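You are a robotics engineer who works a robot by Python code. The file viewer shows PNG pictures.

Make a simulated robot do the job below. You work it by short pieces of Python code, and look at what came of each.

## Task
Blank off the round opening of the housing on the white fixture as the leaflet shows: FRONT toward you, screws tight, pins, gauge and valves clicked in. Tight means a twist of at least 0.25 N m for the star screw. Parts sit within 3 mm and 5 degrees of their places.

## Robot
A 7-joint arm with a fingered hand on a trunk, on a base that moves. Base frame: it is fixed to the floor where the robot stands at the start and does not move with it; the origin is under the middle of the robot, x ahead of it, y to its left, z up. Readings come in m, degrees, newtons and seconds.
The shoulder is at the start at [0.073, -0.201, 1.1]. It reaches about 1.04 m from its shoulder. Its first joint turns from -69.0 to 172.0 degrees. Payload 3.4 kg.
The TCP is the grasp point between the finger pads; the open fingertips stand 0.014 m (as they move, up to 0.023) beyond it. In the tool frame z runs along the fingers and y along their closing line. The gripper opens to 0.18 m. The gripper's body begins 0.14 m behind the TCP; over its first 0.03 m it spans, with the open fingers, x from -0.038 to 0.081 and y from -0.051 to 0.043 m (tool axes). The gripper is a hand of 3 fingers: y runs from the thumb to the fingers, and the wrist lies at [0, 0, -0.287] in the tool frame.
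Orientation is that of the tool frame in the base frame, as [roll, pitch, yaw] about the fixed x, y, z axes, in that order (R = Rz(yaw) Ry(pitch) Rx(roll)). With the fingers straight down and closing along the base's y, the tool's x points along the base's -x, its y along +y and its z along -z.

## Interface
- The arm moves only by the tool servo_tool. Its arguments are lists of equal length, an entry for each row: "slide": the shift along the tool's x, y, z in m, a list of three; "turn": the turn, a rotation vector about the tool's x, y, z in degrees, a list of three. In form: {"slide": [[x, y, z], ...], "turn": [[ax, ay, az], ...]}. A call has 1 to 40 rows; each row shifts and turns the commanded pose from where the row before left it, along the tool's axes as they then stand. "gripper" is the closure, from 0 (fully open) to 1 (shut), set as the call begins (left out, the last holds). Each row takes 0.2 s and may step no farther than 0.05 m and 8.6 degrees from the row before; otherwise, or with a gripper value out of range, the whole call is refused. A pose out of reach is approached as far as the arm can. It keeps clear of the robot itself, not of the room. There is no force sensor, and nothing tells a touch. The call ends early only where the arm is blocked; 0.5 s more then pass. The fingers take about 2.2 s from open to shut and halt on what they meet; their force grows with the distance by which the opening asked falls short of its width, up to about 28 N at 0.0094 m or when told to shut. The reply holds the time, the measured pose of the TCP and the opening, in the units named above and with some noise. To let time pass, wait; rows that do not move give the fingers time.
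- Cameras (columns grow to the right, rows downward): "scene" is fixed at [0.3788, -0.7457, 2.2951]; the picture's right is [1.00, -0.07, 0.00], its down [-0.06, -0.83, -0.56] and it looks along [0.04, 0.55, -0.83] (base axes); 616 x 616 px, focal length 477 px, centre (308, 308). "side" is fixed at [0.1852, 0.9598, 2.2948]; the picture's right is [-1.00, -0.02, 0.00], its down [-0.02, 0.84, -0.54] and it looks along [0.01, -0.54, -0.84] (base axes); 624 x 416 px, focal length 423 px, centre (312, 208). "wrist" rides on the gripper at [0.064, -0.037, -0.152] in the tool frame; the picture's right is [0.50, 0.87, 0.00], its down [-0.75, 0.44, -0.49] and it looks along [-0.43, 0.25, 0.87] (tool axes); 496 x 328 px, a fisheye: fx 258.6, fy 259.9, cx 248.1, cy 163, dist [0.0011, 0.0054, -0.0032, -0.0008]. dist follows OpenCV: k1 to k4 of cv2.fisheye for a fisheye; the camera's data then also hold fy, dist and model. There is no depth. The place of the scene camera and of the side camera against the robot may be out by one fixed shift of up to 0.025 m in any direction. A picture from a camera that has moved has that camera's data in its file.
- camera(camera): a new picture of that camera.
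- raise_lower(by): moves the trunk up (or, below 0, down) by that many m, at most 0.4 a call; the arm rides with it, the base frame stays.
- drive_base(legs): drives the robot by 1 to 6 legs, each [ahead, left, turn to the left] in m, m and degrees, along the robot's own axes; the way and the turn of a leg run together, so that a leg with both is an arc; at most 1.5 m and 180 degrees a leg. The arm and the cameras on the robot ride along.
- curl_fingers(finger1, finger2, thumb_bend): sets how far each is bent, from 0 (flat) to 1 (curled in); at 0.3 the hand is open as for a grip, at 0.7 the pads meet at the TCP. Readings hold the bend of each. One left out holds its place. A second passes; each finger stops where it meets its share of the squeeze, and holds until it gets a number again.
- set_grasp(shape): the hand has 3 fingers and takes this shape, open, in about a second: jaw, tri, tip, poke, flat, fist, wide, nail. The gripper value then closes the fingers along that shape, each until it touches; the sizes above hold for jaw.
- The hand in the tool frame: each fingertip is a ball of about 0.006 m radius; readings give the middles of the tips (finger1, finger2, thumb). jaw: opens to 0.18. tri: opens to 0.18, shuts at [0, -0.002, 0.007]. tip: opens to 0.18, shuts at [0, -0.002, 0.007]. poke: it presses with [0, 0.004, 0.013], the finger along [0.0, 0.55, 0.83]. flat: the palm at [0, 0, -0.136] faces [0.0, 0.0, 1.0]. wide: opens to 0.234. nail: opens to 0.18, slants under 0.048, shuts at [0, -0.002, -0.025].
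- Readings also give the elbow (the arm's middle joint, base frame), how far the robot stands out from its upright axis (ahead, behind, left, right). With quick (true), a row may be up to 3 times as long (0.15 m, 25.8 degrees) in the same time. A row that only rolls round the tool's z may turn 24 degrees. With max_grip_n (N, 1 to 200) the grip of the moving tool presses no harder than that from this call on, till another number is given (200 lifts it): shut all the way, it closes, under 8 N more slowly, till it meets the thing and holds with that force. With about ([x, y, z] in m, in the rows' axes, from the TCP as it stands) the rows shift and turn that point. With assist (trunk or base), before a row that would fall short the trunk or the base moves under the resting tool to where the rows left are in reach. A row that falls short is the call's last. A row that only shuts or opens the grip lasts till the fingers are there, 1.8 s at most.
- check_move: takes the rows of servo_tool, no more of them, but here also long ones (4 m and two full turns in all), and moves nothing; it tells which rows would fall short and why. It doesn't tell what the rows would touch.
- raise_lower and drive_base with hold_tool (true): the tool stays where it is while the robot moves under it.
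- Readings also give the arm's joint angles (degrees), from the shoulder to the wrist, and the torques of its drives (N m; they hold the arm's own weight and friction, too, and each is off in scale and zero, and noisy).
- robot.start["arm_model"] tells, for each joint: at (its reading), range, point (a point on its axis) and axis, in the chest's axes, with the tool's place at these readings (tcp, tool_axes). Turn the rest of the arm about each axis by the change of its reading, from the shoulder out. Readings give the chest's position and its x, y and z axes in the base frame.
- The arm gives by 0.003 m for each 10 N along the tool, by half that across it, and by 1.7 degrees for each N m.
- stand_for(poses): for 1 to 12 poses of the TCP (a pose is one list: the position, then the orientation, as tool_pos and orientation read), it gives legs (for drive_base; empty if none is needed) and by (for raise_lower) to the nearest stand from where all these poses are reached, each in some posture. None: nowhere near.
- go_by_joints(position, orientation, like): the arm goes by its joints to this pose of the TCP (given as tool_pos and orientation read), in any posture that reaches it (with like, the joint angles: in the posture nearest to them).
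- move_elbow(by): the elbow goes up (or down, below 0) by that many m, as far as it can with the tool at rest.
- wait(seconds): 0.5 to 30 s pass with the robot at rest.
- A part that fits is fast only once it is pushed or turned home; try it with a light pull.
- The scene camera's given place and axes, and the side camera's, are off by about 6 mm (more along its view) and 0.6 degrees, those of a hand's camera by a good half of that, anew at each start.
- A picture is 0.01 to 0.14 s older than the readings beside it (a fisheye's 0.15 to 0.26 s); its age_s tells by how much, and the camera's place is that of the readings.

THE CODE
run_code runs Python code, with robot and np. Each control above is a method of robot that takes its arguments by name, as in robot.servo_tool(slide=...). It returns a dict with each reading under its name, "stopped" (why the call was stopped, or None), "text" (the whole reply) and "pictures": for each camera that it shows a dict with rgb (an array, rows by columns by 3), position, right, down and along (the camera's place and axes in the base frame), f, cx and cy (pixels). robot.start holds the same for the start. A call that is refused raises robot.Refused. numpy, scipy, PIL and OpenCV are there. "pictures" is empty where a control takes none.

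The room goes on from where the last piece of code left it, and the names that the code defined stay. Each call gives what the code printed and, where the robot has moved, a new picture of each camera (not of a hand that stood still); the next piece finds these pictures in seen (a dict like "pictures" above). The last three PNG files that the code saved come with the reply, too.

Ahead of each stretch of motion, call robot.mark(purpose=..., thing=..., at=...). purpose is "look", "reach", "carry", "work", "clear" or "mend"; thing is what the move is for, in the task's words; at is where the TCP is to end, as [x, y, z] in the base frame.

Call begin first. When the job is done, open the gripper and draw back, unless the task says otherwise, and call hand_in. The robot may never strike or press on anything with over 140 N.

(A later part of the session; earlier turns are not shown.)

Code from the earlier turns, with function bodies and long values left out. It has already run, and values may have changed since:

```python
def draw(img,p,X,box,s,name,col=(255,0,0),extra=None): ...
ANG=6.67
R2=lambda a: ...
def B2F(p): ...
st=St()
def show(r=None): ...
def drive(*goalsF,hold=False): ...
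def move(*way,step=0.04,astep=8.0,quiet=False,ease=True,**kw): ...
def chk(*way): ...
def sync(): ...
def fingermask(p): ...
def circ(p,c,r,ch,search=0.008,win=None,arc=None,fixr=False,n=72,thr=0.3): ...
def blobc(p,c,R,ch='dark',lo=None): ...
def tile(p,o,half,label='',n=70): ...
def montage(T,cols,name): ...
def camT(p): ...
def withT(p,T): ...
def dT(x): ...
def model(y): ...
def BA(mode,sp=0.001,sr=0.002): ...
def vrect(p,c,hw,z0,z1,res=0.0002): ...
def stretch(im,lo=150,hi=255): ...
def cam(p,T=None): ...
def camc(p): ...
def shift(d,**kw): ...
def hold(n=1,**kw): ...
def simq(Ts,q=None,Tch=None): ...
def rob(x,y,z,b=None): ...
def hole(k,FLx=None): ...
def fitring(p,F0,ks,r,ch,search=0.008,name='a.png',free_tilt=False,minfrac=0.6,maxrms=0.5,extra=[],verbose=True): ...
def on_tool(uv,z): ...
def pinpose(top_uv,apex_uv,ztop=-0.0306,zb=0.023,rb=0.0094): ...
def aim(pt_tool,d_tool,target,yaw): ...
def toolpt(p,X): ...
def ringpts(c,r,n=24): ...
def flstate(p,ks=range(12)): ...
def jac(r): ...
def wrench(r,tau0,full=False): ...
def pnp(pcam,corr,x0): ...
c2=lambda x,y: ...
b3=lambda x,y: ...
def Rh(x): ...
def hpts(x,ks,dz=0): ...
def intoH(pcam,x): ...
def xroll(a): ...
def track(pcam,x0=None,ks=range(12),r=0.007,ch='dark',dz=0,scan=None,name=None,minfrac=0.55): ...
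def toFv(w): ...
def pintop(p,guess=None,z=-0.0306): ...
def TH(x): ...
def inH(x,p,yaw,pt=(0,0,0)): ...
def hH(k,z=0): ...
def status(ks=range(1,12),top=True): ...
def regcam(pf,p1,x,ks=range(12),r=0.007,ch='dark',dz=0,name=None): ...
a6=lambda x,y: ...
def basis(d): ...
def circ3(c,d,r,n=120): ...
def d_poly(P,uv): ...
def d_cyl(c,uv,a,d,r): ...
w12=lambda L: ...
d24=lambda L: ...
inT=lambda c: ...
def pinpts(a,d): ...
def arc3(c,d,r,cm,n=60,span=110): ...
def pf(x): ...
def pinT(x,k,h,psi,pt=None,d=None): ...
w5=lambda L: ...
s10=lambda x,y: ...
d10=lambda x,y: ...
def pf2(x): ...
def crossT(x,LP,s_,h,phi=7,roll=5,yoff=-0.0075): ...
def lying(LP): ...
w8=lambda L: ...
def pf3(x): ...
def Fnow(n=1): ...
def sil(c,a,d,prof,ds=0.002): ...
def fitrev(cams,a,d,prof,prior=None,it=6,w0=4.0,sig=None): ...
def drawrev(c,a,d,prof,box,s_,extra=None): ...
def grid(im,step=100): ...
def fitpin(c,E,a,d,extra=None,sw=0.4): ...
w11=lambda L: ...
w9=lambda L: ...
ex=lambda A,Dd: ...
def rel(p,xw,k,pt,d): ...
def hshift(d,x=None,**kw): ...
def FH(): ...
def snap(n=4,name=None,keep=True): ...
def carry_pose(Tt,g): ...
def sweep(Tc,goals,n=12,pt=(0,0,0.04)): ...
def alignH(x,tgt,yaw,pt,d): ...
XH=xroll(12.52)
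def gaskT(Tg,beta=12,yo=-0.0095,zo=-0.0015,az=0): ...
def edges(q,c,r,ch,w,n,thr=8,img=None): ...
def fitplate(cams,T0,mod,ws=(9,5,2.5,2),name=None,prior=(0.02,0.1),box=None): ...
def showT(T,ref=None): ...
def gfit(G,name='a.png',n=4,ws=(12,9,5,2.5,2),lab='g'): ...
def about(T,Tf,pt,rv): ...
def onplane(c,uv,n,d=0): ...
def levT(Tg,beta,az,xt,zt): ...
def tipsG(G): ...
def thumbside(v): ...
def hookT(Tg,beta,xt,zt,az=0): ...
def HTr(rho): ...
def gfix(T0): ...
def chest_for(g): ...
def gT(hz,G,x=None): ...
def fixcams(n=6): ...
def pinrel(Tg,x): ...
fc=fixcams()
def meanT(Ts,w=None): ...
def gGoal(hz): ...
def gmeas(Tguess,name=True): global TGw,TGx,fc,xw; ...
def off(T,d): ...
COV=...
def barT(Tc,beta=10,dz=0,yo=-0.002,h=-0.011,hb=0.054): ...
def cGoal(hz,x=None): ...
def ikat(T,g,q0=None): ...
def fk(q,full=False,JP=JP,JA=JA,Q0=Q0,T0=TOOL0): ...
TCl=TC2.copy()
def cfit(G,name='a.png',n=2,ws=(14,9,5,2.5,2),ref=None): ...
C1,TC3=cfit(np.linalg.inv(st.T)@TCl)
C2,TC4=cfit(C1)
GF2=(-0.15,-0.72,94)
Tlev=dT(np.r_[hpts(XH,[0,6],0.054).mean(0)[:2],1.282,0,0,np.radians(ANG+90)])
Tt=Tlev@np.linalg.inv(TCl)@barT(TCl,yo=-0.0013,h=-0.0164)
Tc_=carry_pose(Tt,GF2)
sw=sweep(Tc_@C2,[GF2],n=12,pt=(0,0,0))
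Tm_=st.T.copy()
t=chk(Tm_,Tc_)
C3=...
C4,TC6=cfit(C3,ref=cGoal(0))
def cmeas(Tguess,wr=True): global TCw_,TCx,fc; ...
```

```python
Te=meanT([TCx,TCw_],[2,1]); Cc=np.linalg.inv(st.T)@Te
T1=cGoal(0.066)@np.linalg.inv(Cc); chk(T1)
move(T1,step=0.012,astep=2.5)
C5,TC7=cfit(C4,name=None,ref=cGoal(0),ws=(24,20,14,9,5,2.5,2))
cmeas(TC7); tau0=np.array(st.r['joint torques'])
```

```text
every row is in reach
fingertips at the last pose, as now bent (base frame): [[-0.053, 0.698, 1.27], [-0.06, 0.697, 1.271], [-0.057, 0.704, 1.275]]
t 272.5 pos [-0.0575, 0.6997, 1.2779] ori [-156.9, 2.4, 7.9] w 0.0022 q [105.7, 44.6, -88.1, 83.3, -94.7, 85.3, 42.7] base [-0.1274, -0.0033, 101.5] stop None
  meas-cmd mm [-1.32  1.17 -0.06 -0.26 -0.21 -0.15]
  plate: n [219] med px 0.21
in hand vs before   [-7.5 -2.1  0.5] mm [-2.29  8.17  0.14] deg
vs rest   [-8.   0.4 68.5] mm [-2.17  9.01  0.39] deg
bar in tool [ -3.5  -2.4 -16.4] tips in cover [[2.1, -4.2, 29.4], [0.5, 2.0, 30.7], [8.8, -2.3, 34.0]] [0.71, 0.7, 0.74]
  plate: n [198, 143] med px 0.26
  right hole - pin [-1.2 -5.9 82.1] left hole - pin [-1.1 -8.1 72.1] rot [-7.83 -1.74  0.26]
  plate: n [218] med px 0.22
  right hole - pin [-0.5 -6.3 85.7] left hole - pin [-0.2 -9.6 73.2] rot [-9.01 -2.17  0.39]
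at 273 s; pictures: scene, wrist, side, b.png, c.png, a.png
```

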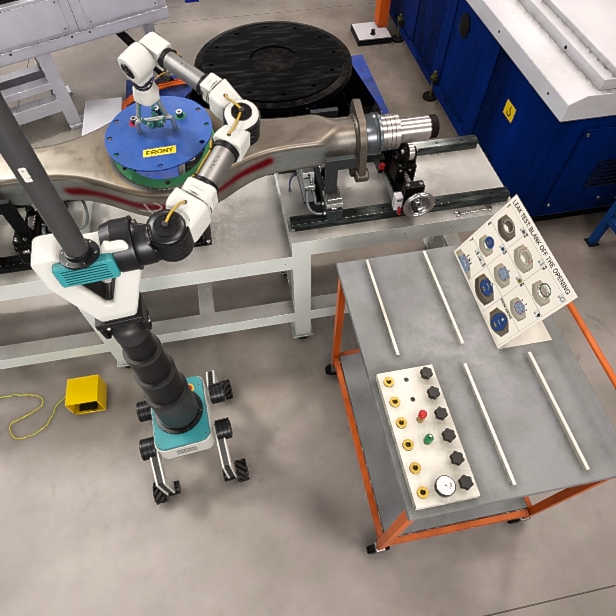

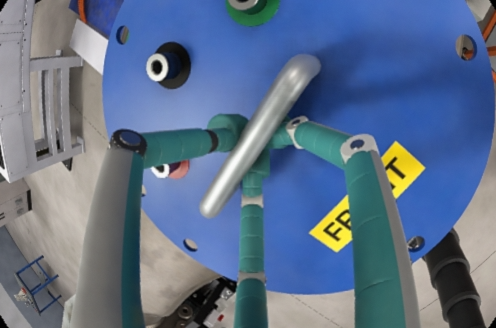

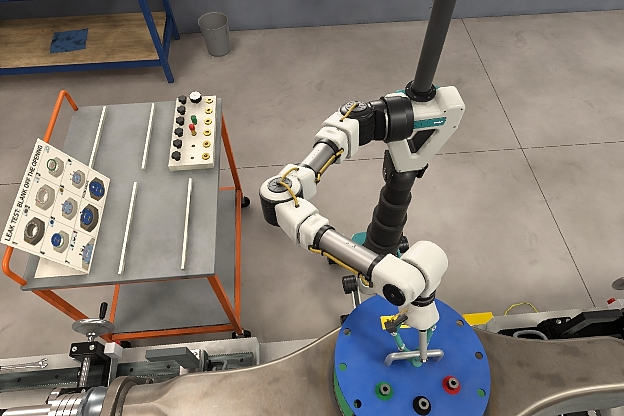

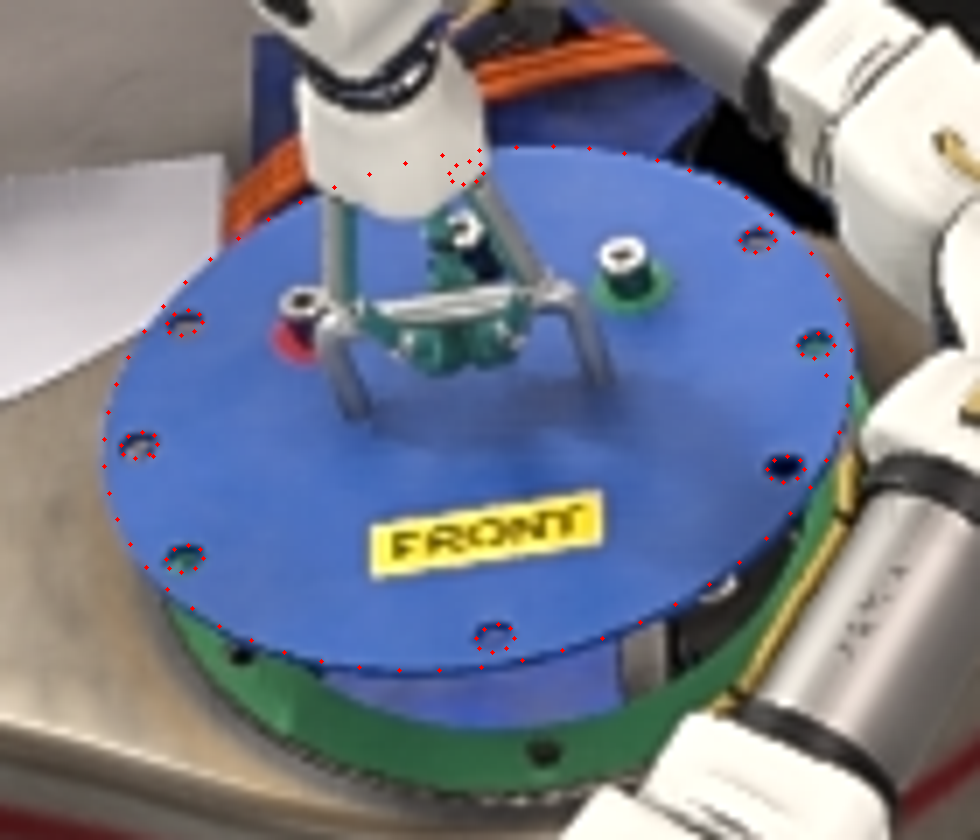

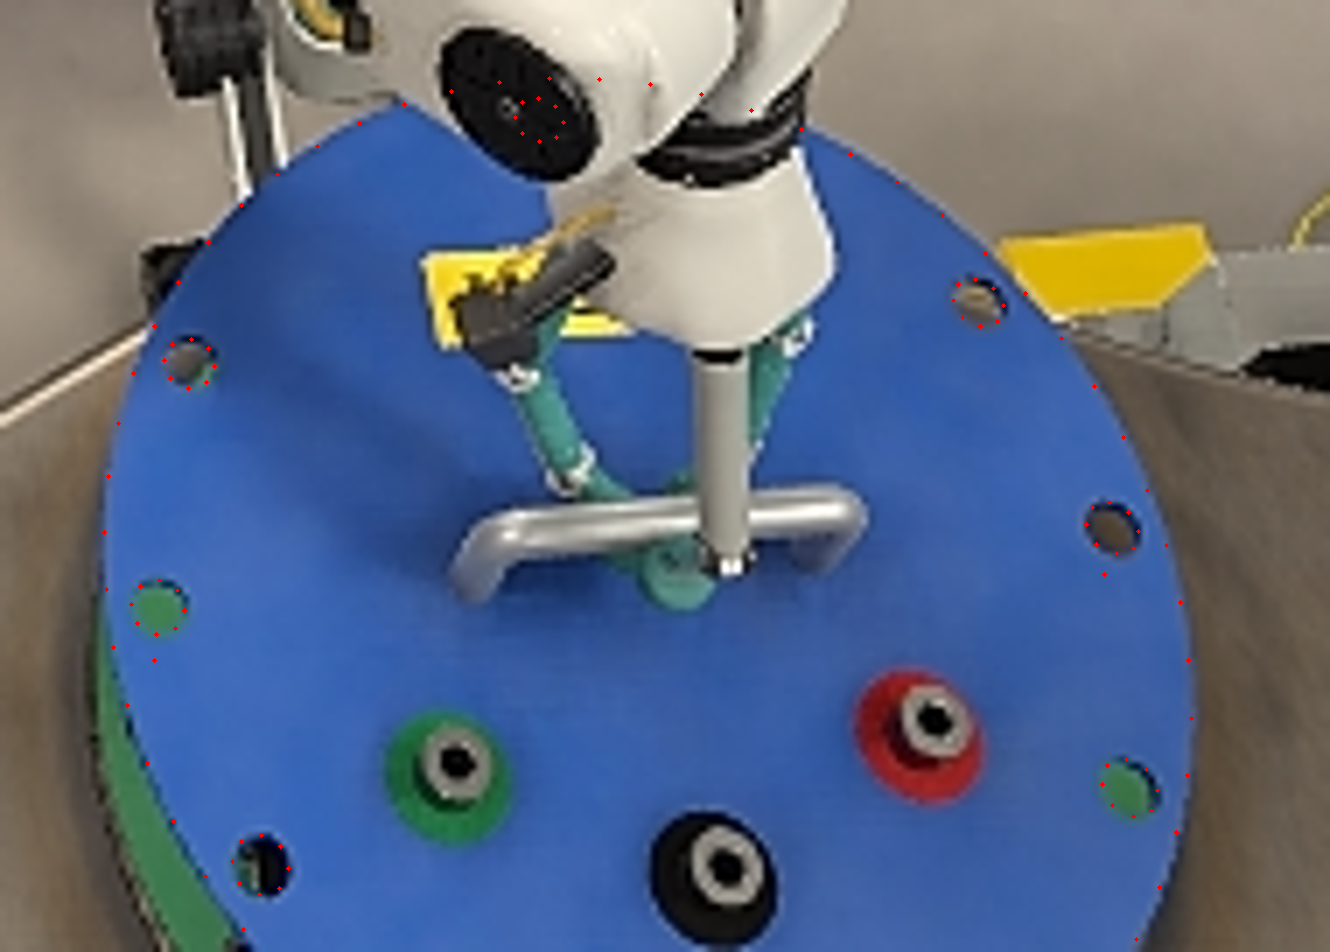

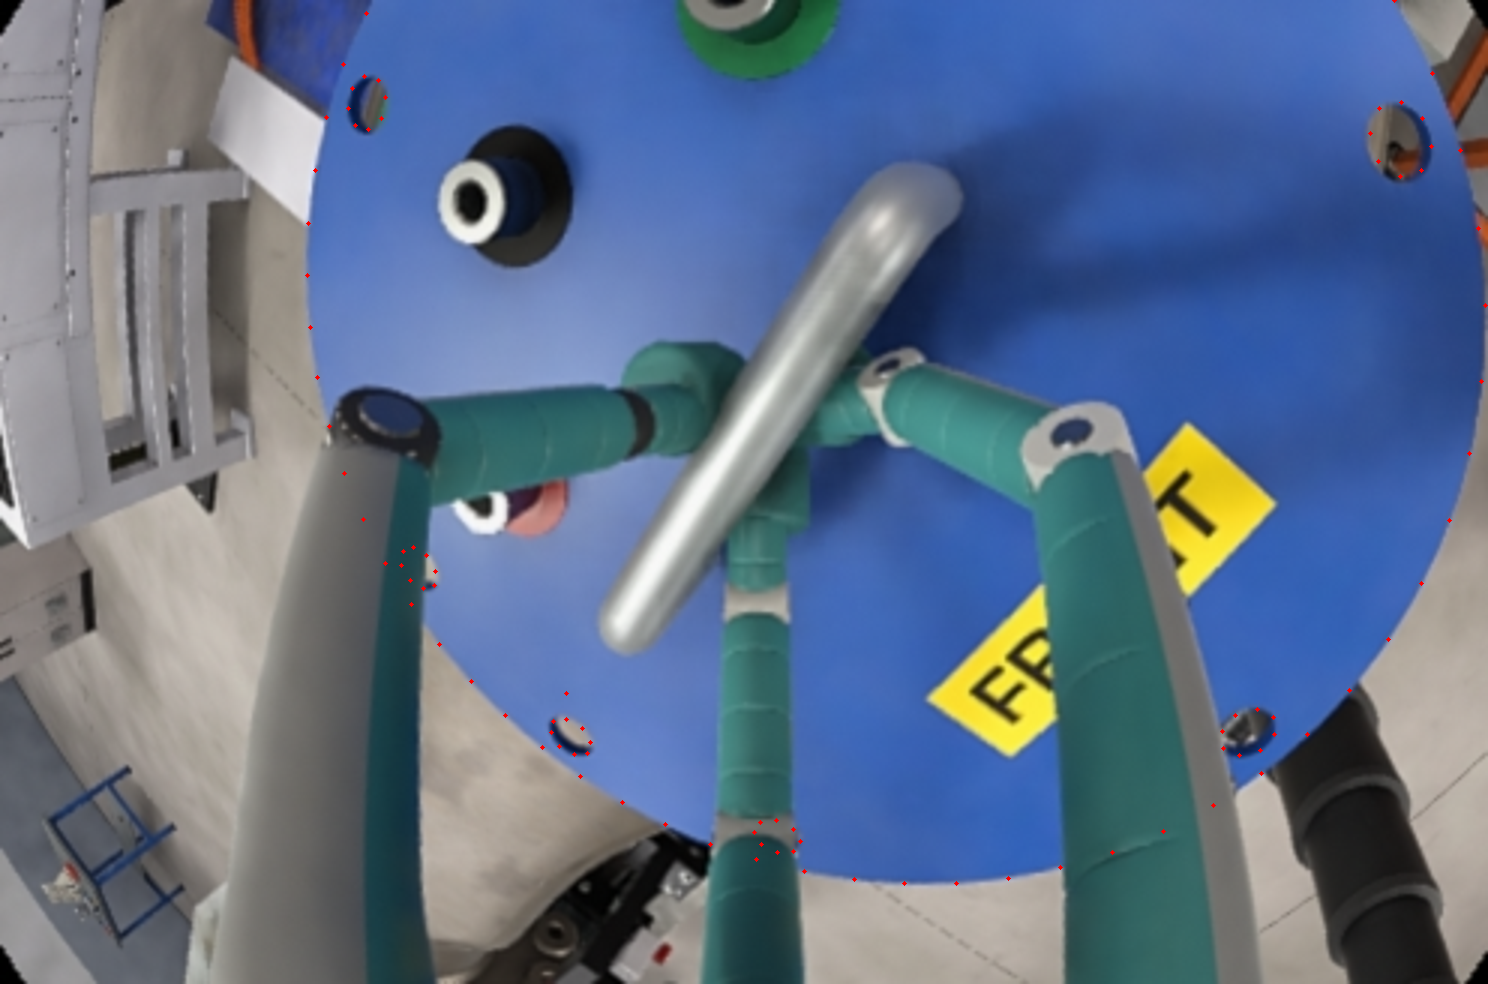

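```python
Te=meanT([TCx,TCw_],[2,1])
Ta_=about(st.T,TH(XH),(np.linalg.inv(TH(XH))@Te)[:3,3],[0,0,-0.35])
W_=[off(Ta_,Rh(XH)@[0.0011,0.0078,-0.006]),off(Ta_,Rh(XH)@[0.0011,0.0080,-0.019])]
move(*W_,step=0.006,ease=False); print(np.round(FH(),1))
C6,TC8=cfit(C5,name=None,ref=cGoal(0))
cmeas(TC8)
```

```text
t 273.8 pos [-0.0553, 0.7125, 1.261] ori [-156.9, 2.4, 7.9] w 0.0022 q [104.1, 44.3, -88.4, 81.7, -95.5, 83.6, 41.5] base [-0.1274, -0.0033, 101.5] stop None
  meas-cmd mm [ 1.13  2.   -0.15 -0.26 -0.29  0.19]
[ 0.   0.1 -0.2]
  plate: n [208] med px 0.19
in hand vs before   [-0.6  0.2 -0. ] mm [ 0.18  0.58 -0.22] deg
vs rest   [-0.6 -0.6 49.6] mm [-2.01  9.58  0.15] deg
bar in tool [ -3.5  -2.3 -16.4] tips in cover [[2.4, -4.3, 29.4], [0.7, 1.9, 30.7], [8.4, -1.5, 32.9]] [0.71, 0.7, 0.74]
  plate: n [192, 138] med px 0.26
  right hole - pin [ 2.3  1.3 63.5] left hole - pin [ 2.4  0.5 54. ] rot [-7.95 -1.62  0.02]
  plate: n [208] med px 0.19
  right hole - pin [ 0.5  0.4 66.5] left hole - pin [ 0.7 -1.5 54.7] rot [-9.58 -2.03  0.15]
at 274 s; pictures: scene, wrist, side, b.png, c.png, a.png
```

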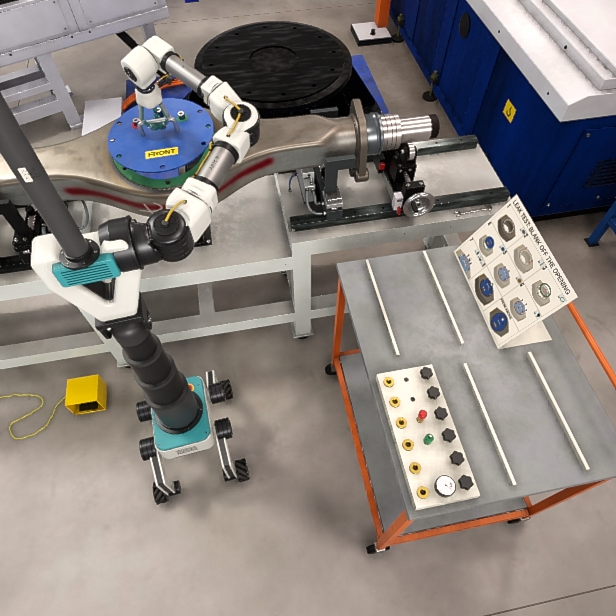

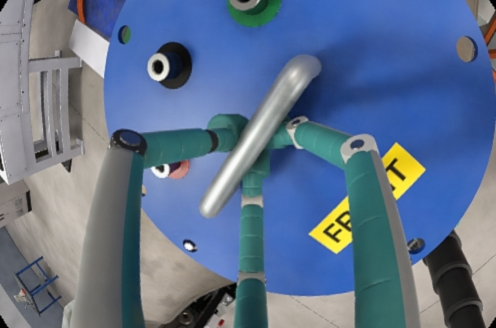

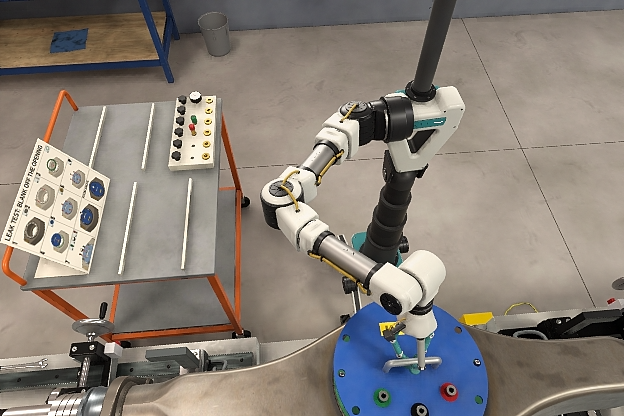

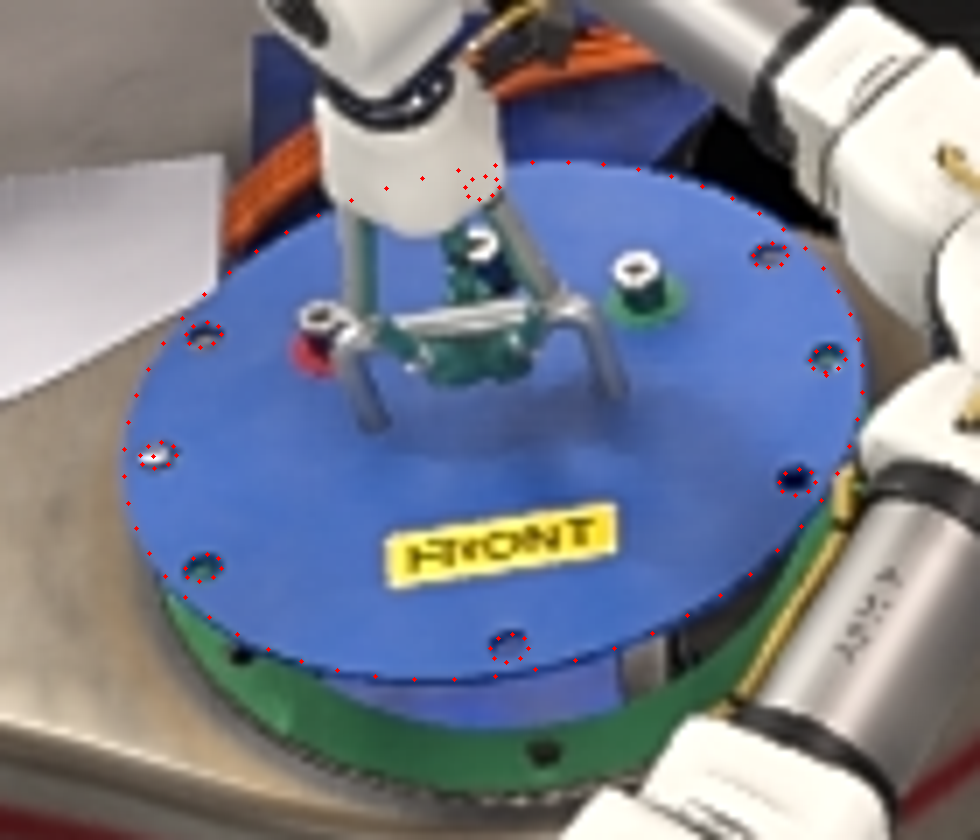

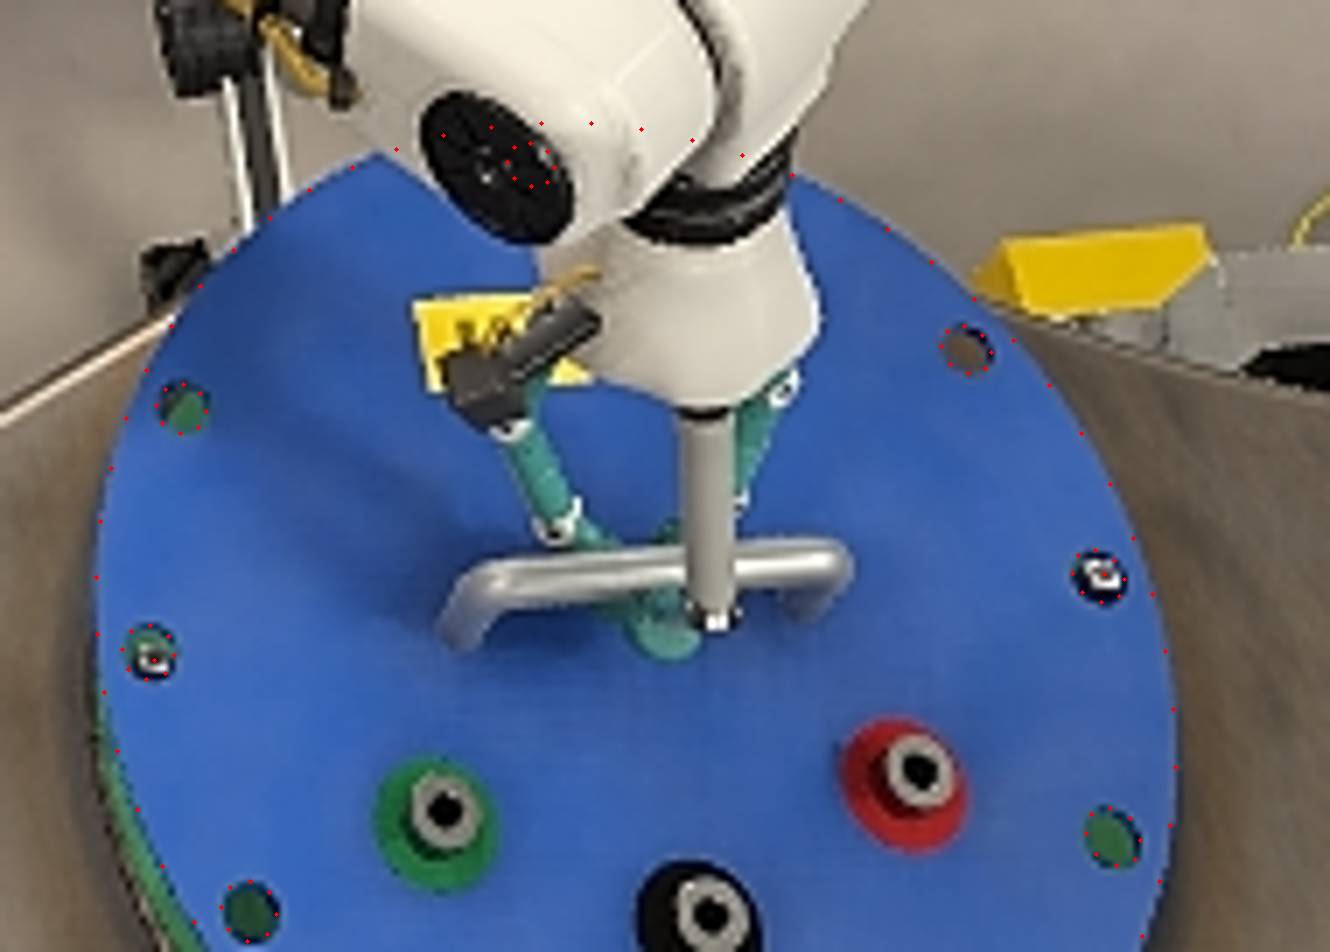

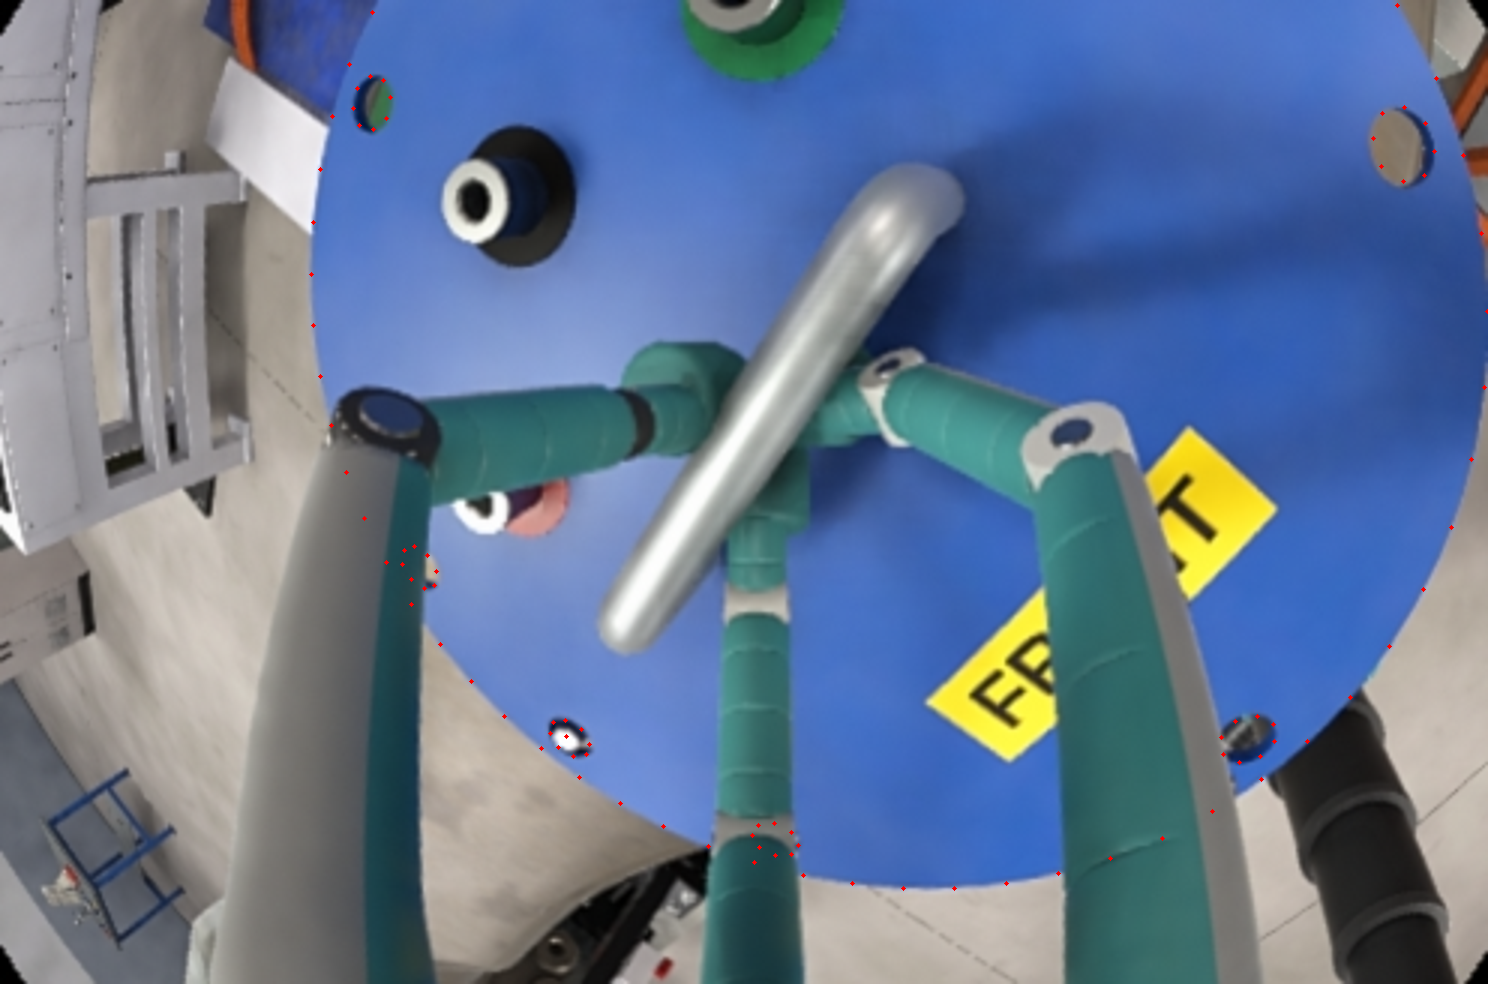

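```python
Tb0=st.T.copy(); barp=(Tb0@C6@[0,0,0.054,1])[:3]
def cstep(d,rot): 
    T=about(Tb0,dT(np.r_[barp,0,0,0])@np.block([[Rh(XH),np.zeros((3,1))],[np.zeros((1,3)),np.ones((1,1))]]),[0,0,0],[rot,0,0]); return off(T,Rh(XH)@np.array(d))
move(cstep([-0.001,-0.001,-0.012],1.0),cstep([-0.0005,-0.004,-0.022],3.0),step=0.005,ease=False); print(np.round(FH(),1))
C7,TC9=cfit(C6,name=None,ref=cGoal(0),ws=(24,20,14,9,5,2.5,2))
cmeas(TC9)
```

```text
t 275.3 pos [-0.0572, 0.7117, 1.2394] ori [-153.9, 2.9, 8.0] w 0.0022 q [102.2, 46.3, -88.8, 86.2, -98.9, 79.7, 44.6] base [-0.1274, -0.0032, 101.5] stop None
  meas-cmd mm [-0.08 -0.43  0.34 -0.33  0.27  0.16]
[-0.   1.2  0.6]
  plate: n [182] med px 0.17
in hand vs before   [ 0.8 -0.2  0.2] mm [-0.54 -1.6  -0.21] deg
vs rest   [-0.9  0.  27.2] mm [-2.    5.   -0.18] deg
bar in tool [ -3.8  -1.8 -16.7] tips in cover [[2.4, -4.3, 29.2], [0.7, 1.8, 30.6], [8.5, -1.6, 32.5]] [0.71, 0.7, 0.74]
  plate: n [181, 135] med px 0.28
  right hole - pin [ 0.2 -1.8 41.1] left hole - pin [ 0.4 -1.1 32.6] rot [-4.06 -1.46 -0.18]
  plate: n [181] med px 0.15
  right hole - pin [-0.2 -1.6 44.2] left hole - pin [-0.  -0.7 32.2] rot [-4.94 -2.03 -0.24]
at 275 s; pictures: scene, wrist, side, b.png, c.png, a.png
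```

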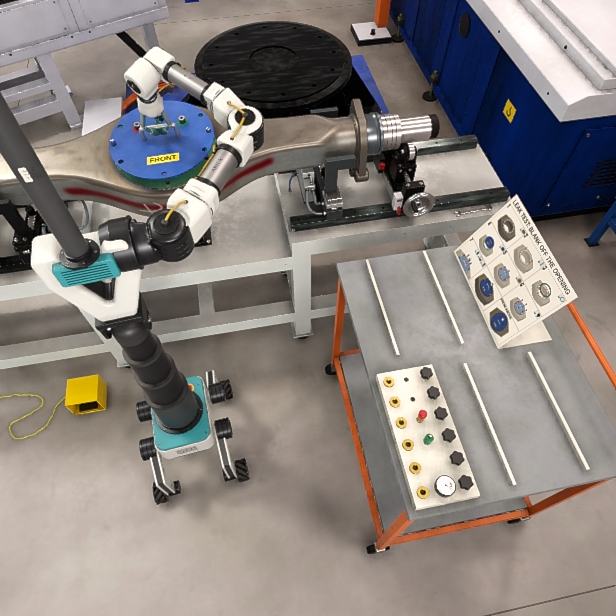

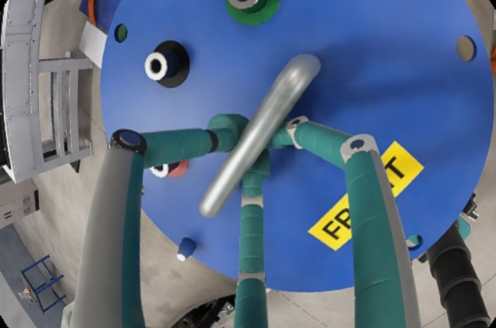

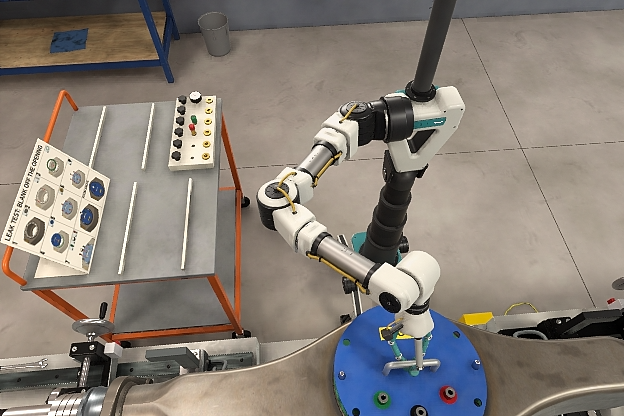

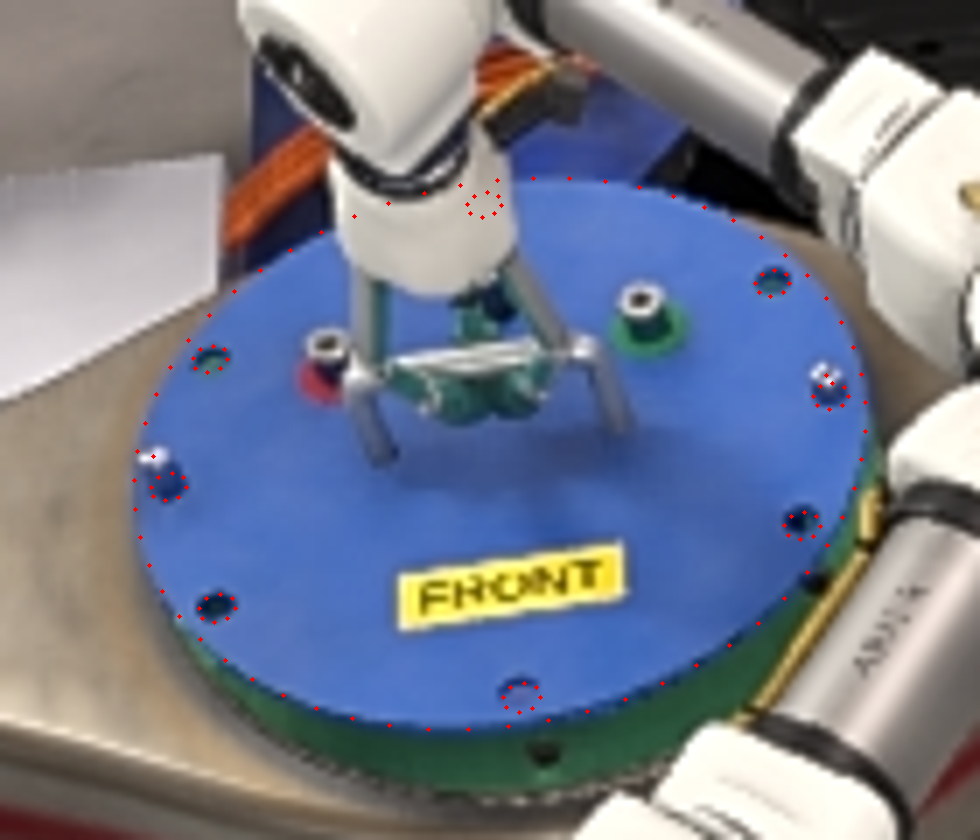

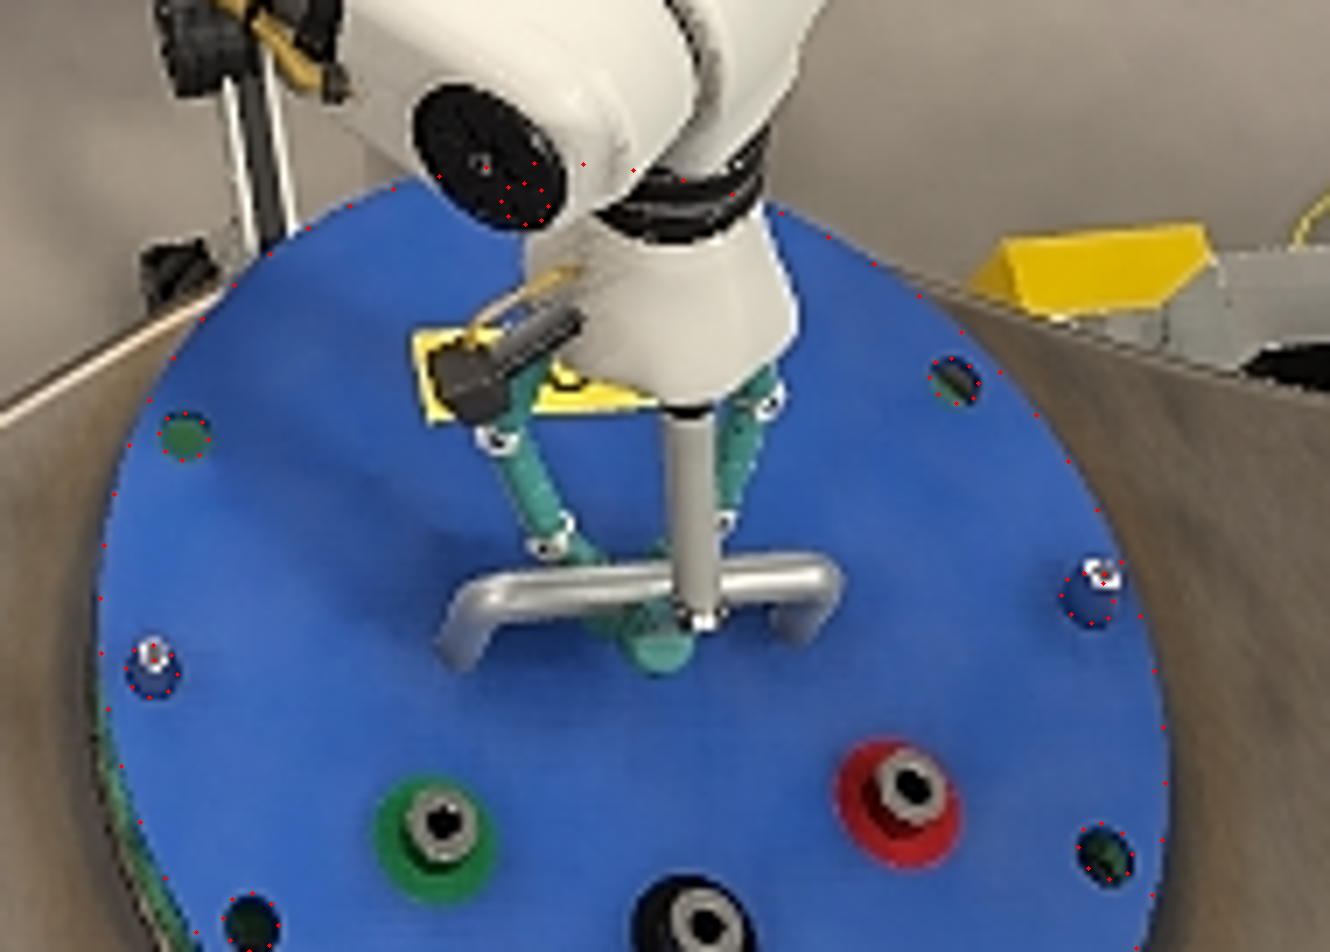

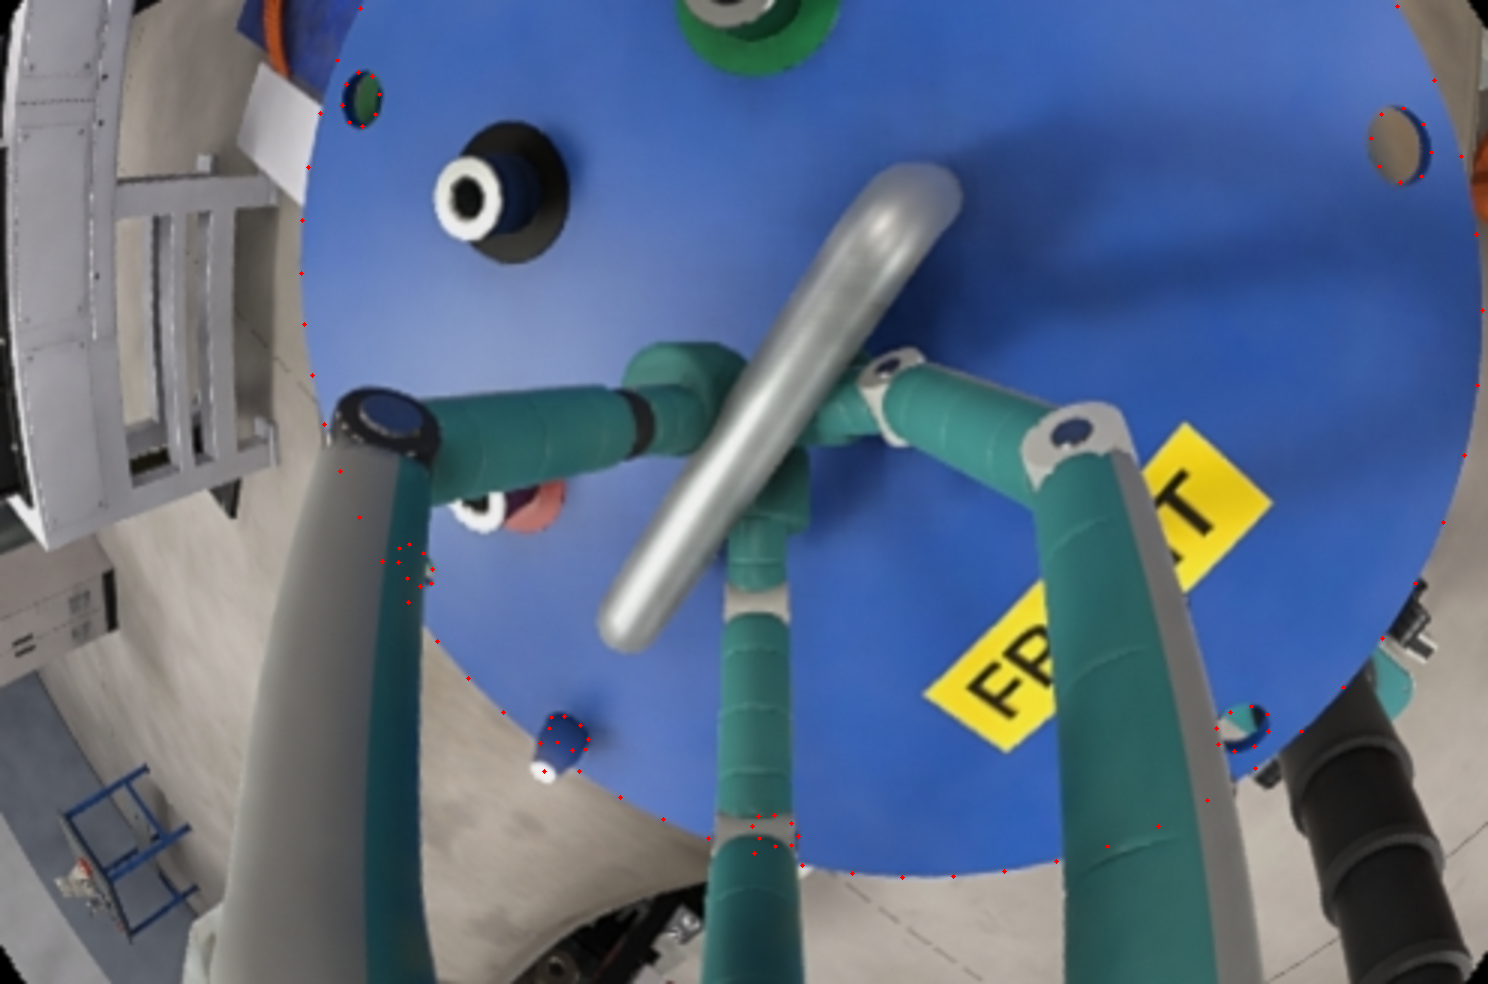

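```python
move(cstep([0.0003,-0.0055,-0.037],4.0),cstep([0.0012,-0.008,-0.050],4.0),cstep([0.0012,-0.008,-0.056],4.0),step=0.005,ease=False); print(np.round(FH(),1))
C8,TC10=cfit(C7,name=None,ref=cGoal(0),ws=(24,20,14,9,5,2.5,2))
cmeas(TC10)
```

```text
t 277.4 pos [-0.0559, 0.7165, 1.2043] ori [-152.6, 3.0, 7.5] w 0.0 q [99.2, 47.3, -89.6, 87.9, -101.9, 75.9, 46.5] base [-0.1274, -0.0033, 101.5] stop None
  meas-cmd mm [-0.03  0.45 -0.79 -0.05  0.43 -0.4 ]
[-0.6 -1.4  1.2]
  plate: n [196] med px 0.17
in hand vs before   [2.3 1.5 6.2] mm [ 1.99 -3.79  1.48] deg
vs rest   [-1.   0.  -0.9] mm [ 0.04 -0.06  0.7 ] deg
bar in tool [ -3.9  -2.5 -22.9] tips in cover [[9.8, -4.8, 30.9], [-1.3, -23.4, 31.4], [3.0, -2.6, 27.3]] [0.73, 0.77, 0.75]
  plate: n [179, 124] med px 0.27
  right hole - pin [ 0.6 -0.4  7.5] left hole - pin [ 0.6 -2.2 10.6] rot [0.79 0.53 0.31]
  plate: n [198] med px 0.17
  right hole - pin [-0.  1. 10.] left hole - pin [-0.  -3.1 10.2] rot [0.08 0.03 0.7 ]
at 277 s; pictures: scene, wrist, side, b.png, c.png, a.png
```

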